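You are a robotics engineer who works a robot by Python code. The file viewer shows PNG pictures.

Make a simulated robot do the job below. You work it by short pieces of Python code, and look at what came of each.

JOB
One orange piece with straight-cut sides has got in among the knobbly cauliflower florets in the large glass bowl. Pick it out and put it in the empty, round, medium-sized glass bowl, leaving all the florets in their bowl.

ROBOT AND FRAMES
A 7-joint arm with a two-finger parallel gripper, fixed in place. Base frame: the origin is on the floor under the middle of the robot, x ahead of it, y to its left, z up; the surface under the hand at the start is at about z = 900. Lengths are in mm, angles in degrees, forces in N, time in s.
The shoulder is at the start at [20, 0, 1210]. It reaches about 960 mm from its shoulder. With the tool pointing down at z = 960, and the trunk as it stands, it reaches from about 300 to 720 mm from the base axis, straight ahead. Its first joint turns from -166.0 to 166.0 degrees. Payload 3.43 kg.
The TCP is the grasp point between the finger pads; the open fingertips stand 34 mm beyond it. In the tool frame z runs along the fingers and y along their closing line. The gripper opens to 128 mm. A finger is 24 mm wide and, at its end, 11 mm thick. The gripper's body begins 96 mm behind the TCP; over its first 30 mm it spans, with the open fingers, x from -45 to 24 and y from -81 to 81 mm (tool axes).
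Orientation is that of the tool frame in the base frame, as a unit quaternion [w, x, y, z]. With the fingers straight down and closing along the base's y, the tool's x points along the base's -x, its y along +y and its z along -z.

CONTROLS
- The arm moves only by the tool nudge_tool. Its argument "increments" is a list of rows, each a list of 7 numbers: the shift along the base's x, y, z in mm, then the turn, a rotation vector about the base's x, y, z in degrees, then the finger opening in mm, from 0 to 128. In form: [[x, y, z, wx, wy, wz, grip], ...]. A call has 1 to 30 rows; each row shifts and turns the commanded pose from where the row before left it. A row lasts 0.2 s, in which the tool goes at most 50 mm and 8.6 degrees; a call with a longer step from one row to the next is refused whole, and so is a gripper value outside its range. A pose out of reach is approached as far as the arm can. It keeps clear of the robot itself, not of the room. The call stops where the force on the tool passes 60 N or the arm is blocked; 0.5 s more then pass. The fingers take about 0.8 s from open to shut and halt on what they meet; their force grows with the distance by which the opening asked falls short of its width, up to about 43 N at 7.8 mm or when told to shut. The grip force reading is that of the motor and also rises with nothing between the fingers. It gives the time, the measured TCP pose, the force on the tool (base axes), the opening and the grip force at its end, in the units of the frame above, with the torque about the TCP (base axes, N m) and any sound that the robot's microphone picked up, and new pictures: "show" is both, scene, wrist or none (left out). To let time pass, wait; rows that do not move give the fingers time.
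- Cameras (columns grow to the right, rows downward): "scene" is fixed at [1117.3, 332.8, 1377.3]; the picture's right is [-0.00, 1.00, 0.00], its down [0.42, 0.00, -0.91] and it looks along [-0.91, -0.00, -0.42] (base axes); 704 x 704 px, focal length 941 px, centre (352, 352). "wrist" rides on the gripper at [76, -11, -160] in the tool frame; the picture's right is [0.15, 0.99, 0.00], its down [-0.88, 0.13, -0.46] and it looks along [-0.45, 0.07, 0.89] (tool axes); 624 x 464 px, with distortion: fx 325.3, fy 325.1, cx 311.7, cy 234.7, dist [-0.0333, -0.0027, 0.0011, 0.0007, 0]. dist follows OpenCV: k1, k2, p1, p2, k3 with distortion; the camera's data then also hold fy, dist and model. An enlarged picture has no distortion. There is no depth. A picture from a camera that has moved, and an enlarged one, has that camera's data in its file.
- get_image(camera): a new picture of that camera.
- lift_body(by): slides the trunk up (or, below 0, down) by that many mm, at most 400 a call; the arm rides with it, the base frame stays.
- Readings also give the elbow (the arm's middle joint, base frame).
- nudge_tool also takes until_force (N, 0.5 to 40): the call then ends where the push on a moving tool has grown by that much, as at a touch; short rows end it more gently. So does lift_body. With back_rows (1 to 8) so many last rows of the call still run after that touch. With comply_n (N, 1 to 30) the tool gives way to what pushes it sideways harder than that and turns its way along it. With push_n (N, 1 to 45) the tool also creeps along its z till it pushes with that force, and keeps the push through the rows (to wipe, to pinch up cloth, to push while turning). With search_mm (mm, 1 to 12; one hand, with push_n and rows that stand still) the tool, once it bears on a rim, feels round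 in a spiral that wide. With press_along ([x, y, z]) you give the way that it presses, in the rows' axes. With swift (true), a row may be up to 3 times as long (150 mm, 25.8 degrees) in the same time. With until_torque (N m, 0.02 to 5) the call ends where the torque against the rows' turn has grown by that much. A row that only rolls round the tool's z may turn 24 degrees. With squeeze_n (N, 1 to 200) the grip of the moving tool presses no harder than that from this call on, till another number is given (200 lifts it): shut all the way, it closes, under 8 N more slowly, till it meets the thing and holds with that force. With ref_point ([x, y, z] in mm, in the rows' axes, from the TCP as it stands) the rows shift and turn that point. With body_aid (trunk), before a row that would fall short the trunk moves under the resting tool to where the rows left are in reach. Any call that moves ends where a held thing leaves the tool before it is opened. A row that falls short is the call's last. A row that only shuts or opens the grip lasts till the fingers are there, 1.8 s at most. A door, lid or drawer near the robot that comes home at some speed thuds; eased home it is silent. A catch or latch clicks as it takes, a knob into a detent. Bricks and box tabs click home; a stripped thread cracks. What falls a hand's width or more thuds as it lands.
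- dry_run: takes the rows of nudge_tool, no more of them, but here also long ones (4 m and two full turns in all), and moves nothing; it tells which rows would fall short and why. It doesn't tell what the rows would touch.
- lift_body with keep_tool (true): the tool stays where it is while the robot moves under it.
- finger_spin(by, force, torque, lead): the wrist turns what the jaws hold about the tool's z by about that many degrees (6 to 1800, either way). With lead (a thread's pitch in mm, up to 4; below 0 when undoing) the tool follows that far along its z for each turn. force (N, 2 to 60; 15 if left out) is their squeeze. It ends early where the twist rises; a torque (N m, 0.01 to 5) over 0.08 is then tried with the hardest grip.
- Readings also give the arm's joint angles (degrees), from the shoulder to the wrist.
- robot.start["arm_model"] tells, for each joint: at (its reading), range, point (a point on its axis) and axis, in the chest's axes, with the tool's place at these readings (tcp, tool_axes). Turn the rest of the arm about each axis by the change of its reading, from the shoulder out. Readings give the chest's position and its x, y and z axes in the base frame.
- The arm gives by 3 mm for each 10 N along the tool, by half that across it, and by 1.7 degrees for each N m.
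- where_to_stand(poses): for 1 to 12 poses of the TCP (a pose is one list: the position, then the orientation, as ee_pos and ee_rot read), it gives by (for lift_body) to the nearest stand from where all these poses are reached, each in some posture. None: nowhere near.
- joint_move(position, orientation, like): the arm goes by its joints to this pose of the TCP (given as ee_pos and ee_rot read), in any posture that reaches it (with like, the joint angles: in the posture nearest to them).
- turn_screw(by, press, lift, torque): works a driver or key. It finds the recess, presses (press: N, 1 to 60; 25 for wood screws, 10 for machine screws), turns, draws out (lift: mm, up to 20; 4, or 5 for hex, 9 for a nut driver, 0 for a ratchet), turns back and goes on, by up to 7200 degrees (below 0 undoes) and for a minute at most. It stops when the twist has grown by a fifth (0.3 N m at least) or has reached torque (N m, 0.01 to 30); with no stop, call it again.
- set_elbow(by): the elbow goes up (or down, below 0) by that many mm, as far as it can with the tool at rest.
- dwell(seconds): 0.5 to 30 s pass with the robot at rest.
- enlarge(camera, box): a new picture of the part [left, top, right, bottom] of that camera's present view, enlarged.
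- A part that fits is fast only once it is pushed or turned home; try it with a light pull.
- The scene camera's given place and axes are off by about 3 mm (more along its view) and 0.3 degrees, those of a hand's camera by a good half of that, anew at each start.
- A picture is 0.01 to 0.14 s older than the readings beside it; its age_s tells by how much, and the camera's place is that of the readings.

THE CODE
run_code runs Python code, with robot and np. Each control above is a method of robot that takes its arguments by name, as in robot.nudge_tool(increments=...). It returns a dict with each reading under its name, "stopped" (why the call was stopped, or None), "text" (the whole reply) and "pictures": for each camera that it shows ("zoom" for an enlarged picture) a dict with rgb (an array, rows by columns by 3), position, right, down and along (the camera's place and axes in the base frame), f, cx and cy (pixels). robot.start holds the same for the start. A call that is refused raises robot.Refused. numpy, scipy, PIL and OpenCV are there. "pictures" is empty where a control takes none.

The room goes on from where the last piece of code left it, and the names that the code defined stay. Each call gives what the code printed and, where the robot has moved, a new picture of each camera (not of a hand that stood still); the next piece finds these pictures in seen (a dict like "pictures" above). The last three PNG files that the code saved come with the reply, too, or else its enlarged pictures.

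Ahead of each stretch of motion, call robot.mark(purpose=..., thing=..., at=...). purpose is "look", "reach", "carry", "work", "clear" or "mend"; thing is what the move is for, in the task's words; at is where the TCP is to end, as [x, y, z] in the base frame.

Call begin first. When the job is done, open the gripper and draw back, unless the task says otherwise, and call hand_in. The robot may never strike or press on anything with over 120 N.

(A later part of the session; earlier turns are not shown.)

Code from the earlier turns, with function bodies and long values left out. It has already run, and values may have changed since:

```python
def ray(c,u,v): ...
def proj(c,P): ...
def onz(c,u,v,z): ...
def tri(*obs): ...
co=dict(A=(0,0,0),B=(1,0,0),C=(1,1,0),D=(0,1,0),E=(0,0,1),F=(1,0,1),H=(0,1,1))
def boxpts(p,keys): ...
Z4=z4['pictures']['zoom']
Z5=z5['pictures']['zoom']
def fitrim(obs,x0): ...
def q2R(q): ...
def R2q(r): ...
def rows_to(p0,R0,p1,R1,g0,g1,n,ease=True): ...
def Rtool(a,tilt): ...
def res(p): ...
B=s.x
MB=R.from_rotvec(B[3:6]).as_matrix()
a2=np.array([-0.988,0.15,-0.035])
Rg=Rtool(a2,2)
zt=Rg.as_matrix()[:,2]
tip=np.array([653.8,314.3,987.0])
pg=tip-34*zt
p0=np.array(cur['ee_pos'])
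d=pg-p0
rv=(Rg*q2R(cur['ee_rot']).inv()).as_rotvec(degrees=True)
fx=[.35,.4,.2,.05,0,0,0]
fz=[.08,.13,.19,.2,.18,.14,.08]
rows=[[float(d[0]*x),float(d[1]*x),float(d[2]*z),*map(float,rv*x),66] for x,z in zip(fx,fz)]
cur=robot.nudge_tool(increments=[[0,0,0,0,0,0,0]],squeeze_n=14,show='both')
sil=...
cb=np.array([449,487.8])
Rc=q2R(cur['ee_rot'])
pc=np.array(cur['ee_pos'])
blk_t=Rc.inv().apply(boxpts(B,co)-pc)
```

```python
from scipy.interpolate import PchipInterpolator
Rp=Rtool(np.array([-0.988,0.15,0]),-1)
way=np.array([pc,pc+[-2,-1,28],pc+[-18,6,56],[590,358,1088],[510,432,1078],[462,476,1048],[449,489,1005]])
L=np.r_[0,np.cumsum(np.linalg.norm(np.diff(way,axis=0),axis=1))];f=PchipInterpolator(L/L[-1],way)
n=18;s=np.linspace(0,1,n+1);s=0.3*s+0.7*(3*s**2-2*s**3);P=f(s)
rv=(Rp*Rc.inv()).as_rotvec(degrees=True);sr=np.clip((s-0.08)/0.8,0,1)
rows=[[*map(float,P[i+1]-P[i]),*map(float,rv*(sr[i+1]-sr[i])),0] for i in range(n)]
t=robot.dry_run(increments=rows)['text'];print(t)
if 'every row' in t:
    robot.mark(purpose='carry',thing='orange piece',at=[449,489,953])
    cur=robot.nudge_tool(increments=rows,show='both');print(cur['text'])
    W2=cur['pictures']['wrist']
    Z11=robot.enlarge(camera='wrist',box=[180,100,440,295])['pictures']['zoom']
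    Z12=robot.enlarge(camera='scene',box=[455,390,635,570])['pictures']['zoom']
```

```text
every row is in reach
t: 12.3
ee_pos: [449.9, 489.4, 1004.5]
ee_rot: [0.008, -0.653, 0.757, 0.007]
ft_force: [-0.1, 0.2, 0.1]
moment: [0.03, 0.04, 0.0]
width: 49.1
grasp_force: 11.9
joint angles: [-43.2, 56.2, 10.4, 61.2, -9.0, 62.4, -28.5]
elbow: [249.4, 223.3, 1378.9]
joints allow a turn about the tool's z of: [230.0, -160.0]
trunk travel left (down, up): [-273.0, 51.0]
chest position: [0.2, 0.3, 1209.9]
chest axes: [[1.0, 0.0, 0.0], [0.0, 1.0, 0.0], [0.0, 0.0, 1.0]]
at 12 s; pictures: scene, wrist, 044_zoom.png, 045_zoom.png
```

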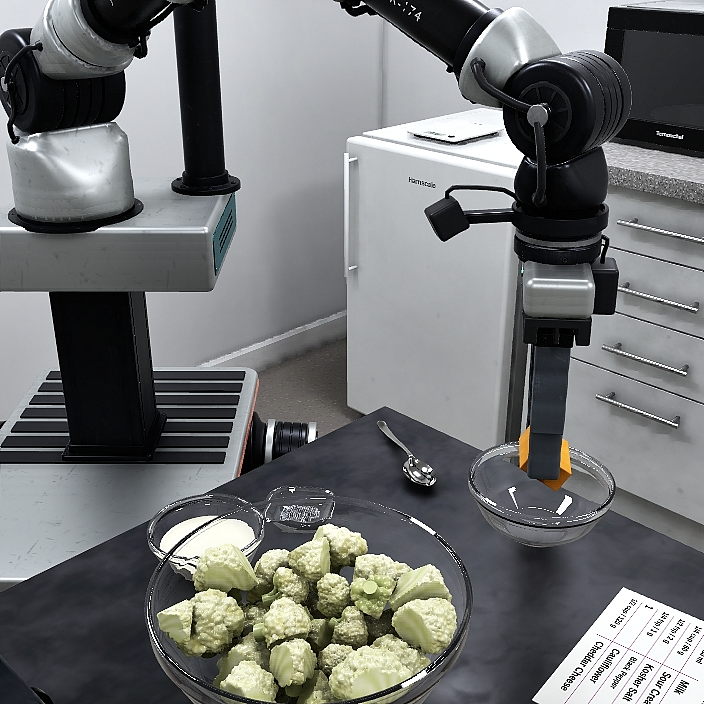

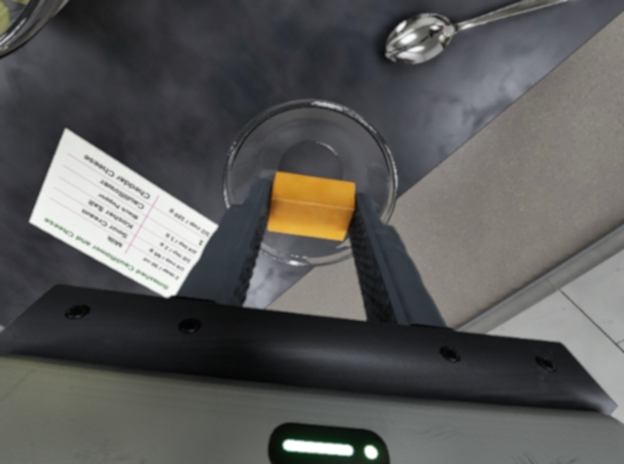

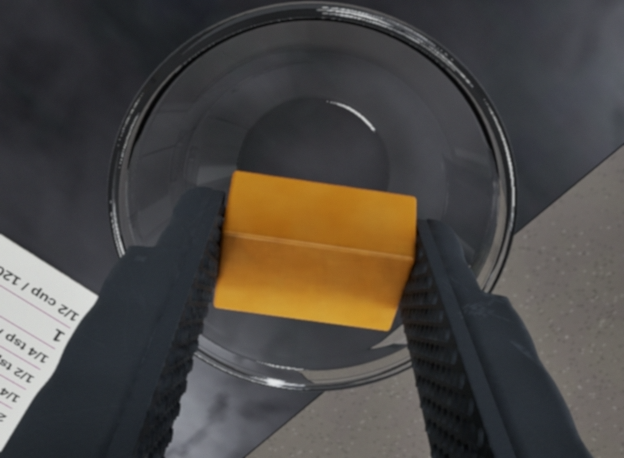

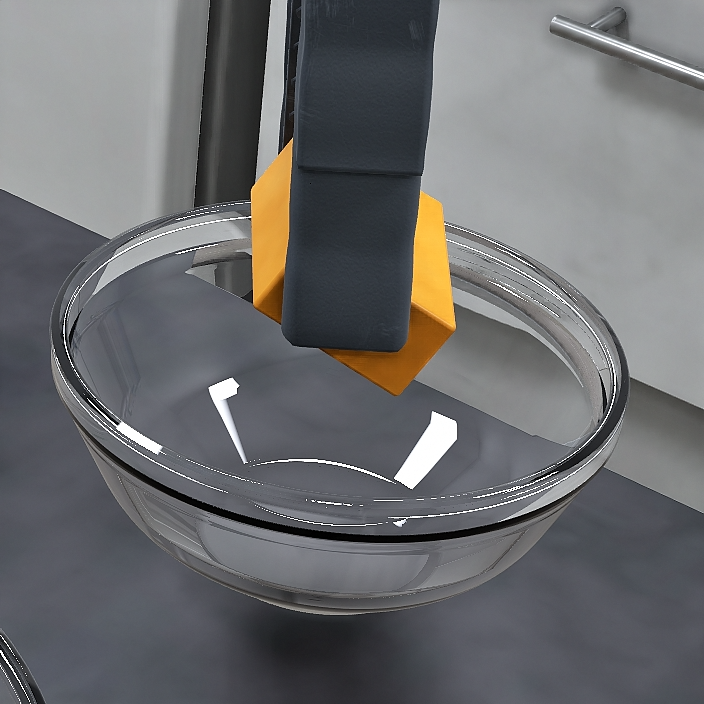

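```python
fr,e=fitrim([(Z11,[(108,200),(135,100),(200,33),(310,1),(420,27),(490,100),(518,195),(500,275),(380,380),(290,390),(200,360)]),
 (Z5,[(124,255),(150,150),(220,80),(330,51),(430,80),(490,145),(507,195),(470,328),(400,380),(305,404),(220,385),(150,330)])],[449,488,950,60]);print(fr,e)
tgt=(fr[:2]*2+cb)/3+[-0.5,0.5];d=tgt-np.array(cur['ee_pos'][:2]);print(d)
if np.linalg.norm(d)<6:
    rows=[[float(d[0]/2),float(d[1]/2),-10,0,0,0,0]]*2+[[0,0,-10,0,0,0,0]]*2+[[0,0,-4,0,0,0,0]]+[[0,0,-1.5,0,0,0,0]]*9
    robot.mark(purpose='carry',thing='orange piece',at=[float(tgt[0]),float(tgt[1]),953])
    cur=robot.nudge_tool(increments=rows,until_force=3,show='both');print(cur['stopped'],cur['text'])
    Z11=robot.enlarge(camera='wrist',box=[180,110,440,305])['pictures']['zoom']
    Z12=robot.enlarge(camera='scene',box=[455,390,635,570])['pictures']['zoom']
```

```text
[450.817 489.861 948.599  61.082] [-0.024 -0.878 -1.133 -1.393 -0.758 -1.381 -0.568 -0.129  1.089  1.614
  1.786  0.995  1.639  2.321  1.3   -0.5   -1.739 -1.629 -0.13  -0.79
 -0.151 -0.391  0.851]
[-0.189  0.274]
stopped in row 12: the force on the tool changed by as much as was asked; the commanded pose now lies on the row's line, as far along as the tool got t: 16.0
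ee_pos: [450.0, 488.9, 954.2]
ee_rot: [0.008, -0.653, 0.757, 0.008]
ft_force: [-0.7, 0.0, 1.6]
moment: [0.02, -0.03, 0.0]
width: 49.1
grasp_force: 12.4
joint angles: [-43.4, 60.4, 10.1, 61.6, -9.5, 57.7, -28.2]
elbow: [255.6, 231.2, 1357.4]
joints allow a turn about the tool's z of: [230.0, -160.0]
trunk travel left (down, up): [-273.0, 51.0]
chest position: [0.2, 0.3, 1209.9]
chest axes: [[1.0, 0.0, 0.0], [0.0, 1.0, 0.0], [0.0, 0.0, 1.0]]
stopped in row 12: the force on the tool changed by as much as was asked; the commanded pose now lies on the row's line, as far along as the tool got
at 16 s; pictures: scene, wrist, 048_zoom.png, 049_zoom.png
```

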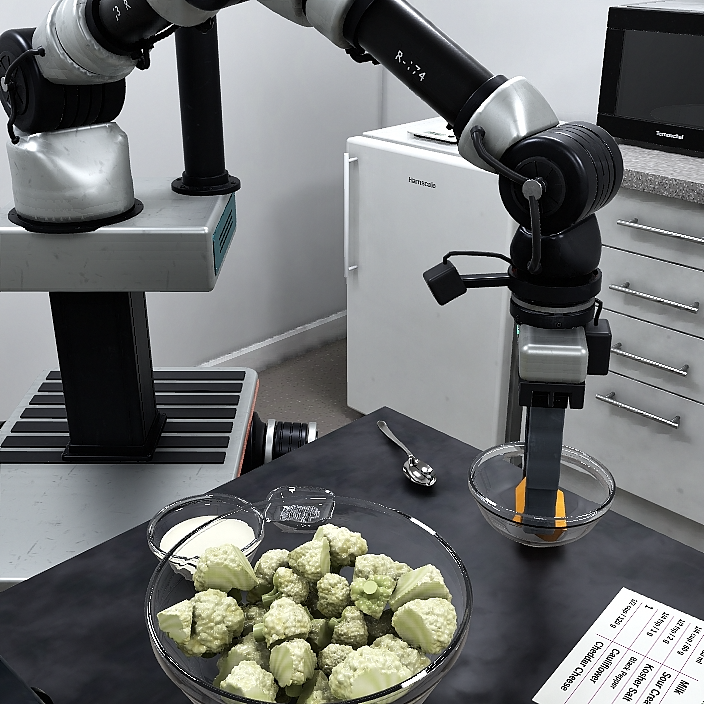

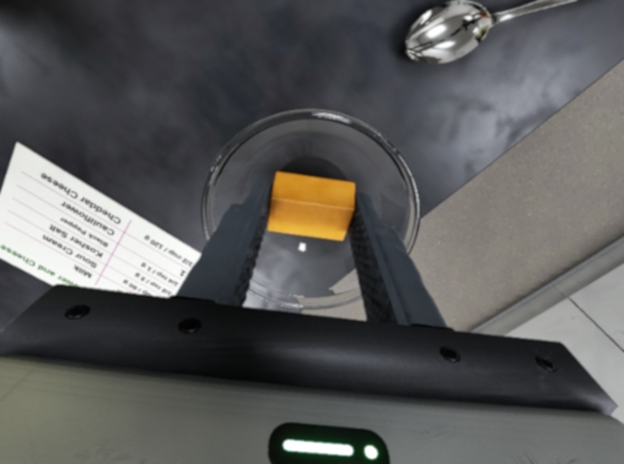

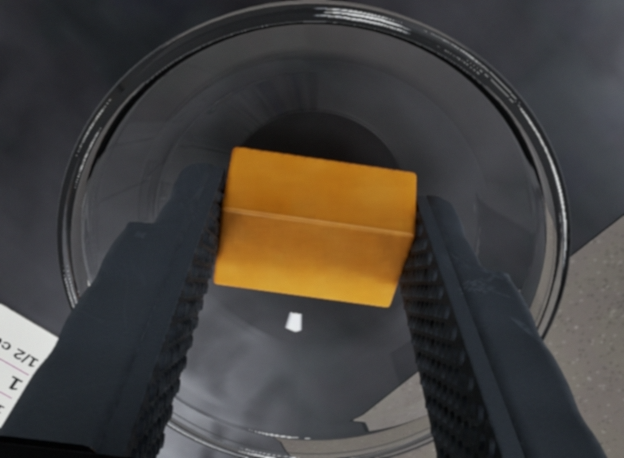

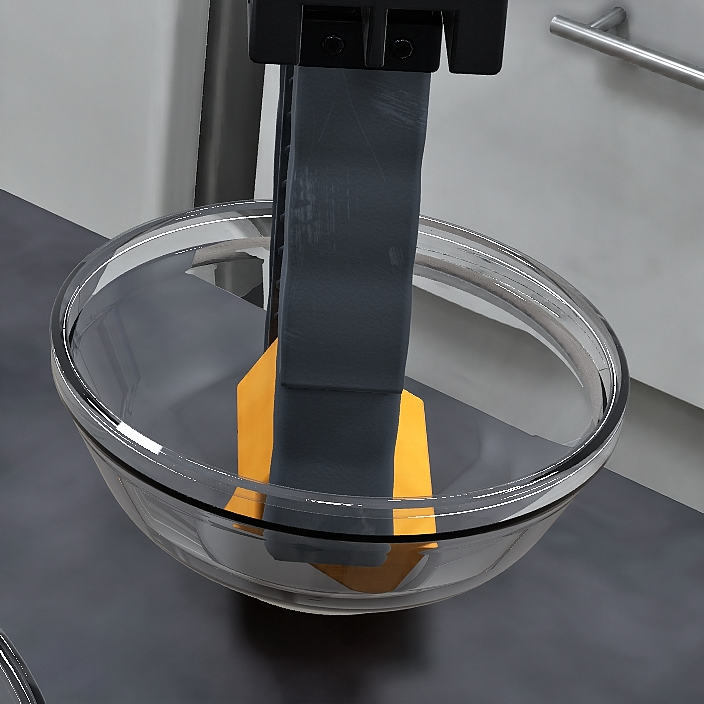

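```python
robot.mark(purpose='clear',thing='orange piece',at=[450,489,1110])
rows=[[0,0,0,0,0,0,55],[0,0,0,0,0,0,55],[0,0,4,0,0,0,55],[0,0,10,0,0,0,58],[0,0,16,0,0,0,62],[0,0,24,0,0,0,66],[0,0,30,0,0,0,80],[0,0,32,0,0,0,100],[0,0,26,0,0,0,120],[0,0,14,0,0,0,128]]
cur=robot.nudge_tool(increments=rows,show='both');print(cur['text'])
Z11=robot.enlarge(camera='wrist',box=[220,70,400,205])['pictures']['zoom']
Z12=robot.enlarge(camera='scene',box=[455,390,635,570])['pictures']['zoom']
Z13=robot.enlarge(camera='scene',box=[120,404,500,704])['pictures']['zoom']
```

```text
t: 18.8
ee_pos: [449.1, 490.2, 1111.6]
ee_rot: [0.009, -0.653, 0.757, 0.004]
ft_force: [0.5, 0.0, -0.1]
moment: [0.02, 0.01, 0.03]
width: 128.0
grasp_force: 0.1
joint angles: [-43.4, 50.3, 11.3, 54.4, -8.7, 75.0, -28.8]
elbow: [232.7, 211.5, 1412.1]
joints allow a turn about the tool's z of: [220.0, -160.0]
trunk travel left (down, up): [-273.0, 51.0]
chest position: [0.3, 0.4, 1209.9]
chest axes: [[1.0, 0.0, -0.0001], [0.0, 1.0, -0.0001], [0.0001, 0.0001, 1.0]]
at 19 s; pictures: scene, wrist, 052_zoom.png, 053_zoom.png, 054_zoom.png
```

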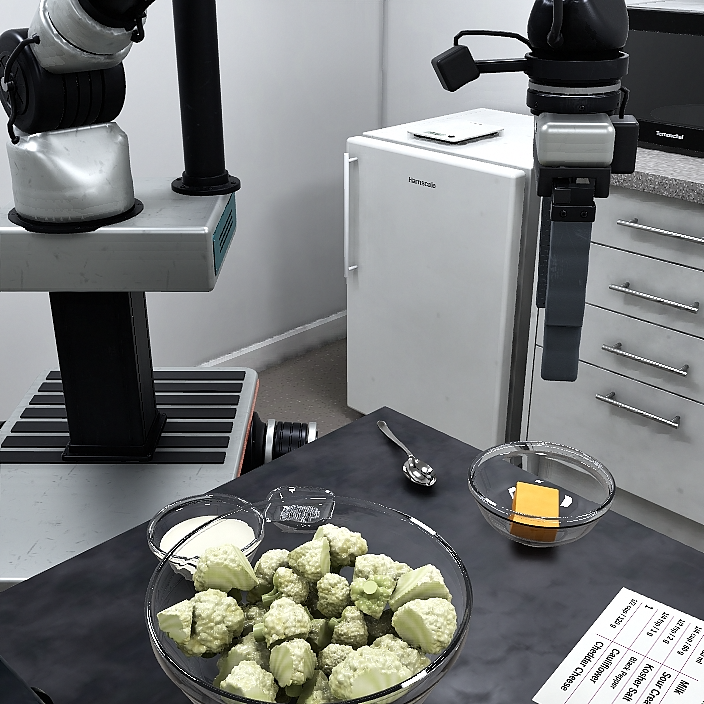

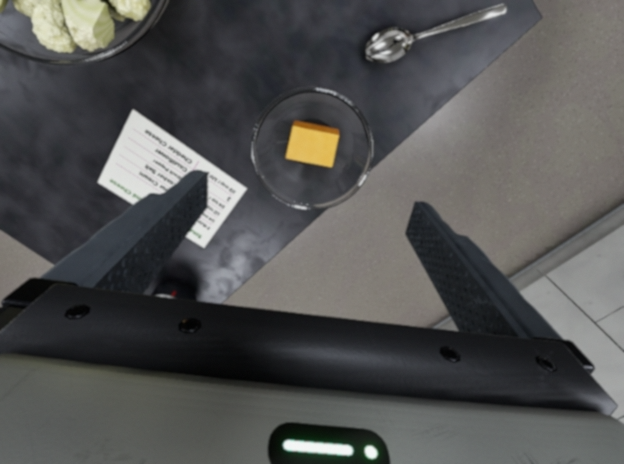

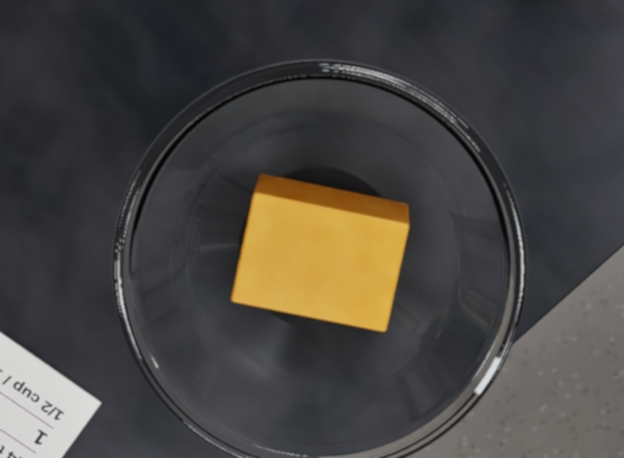

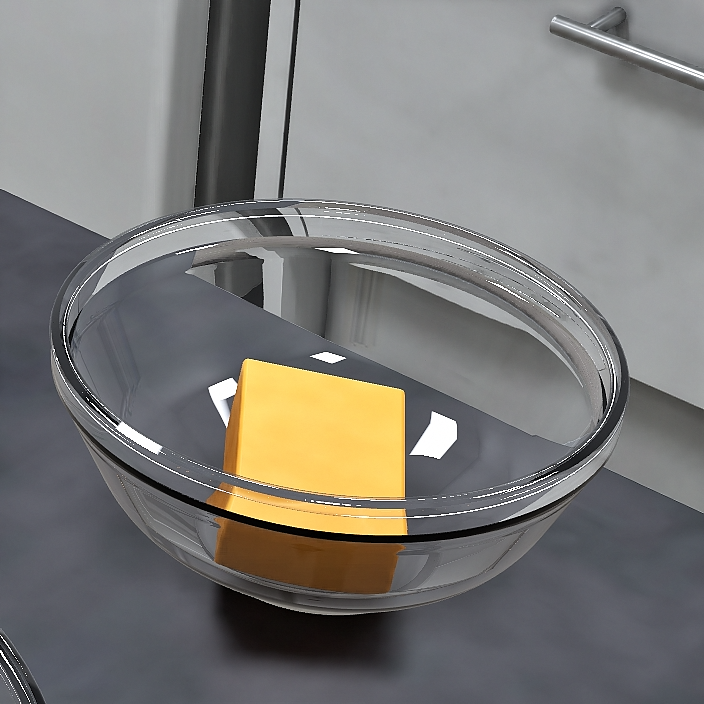

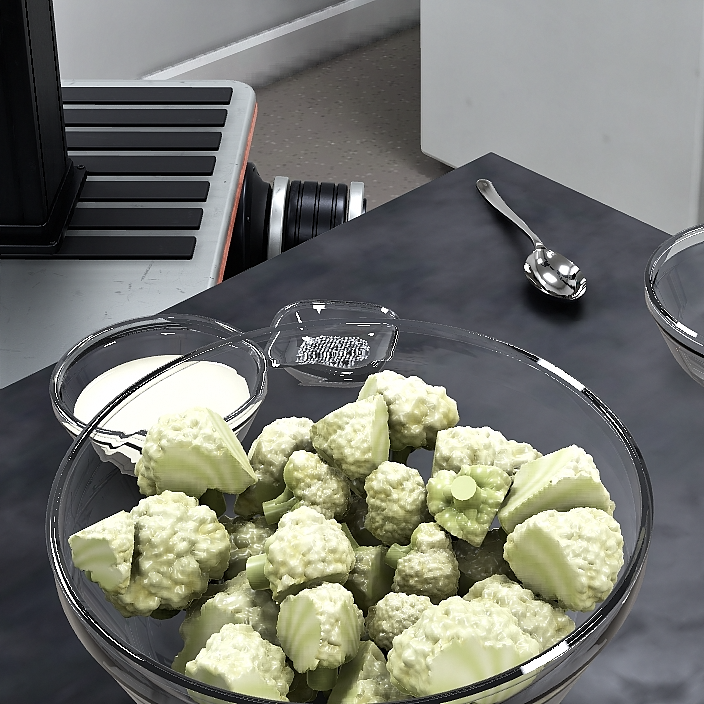

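Request:
hand_in()

```text
Handed in.
```

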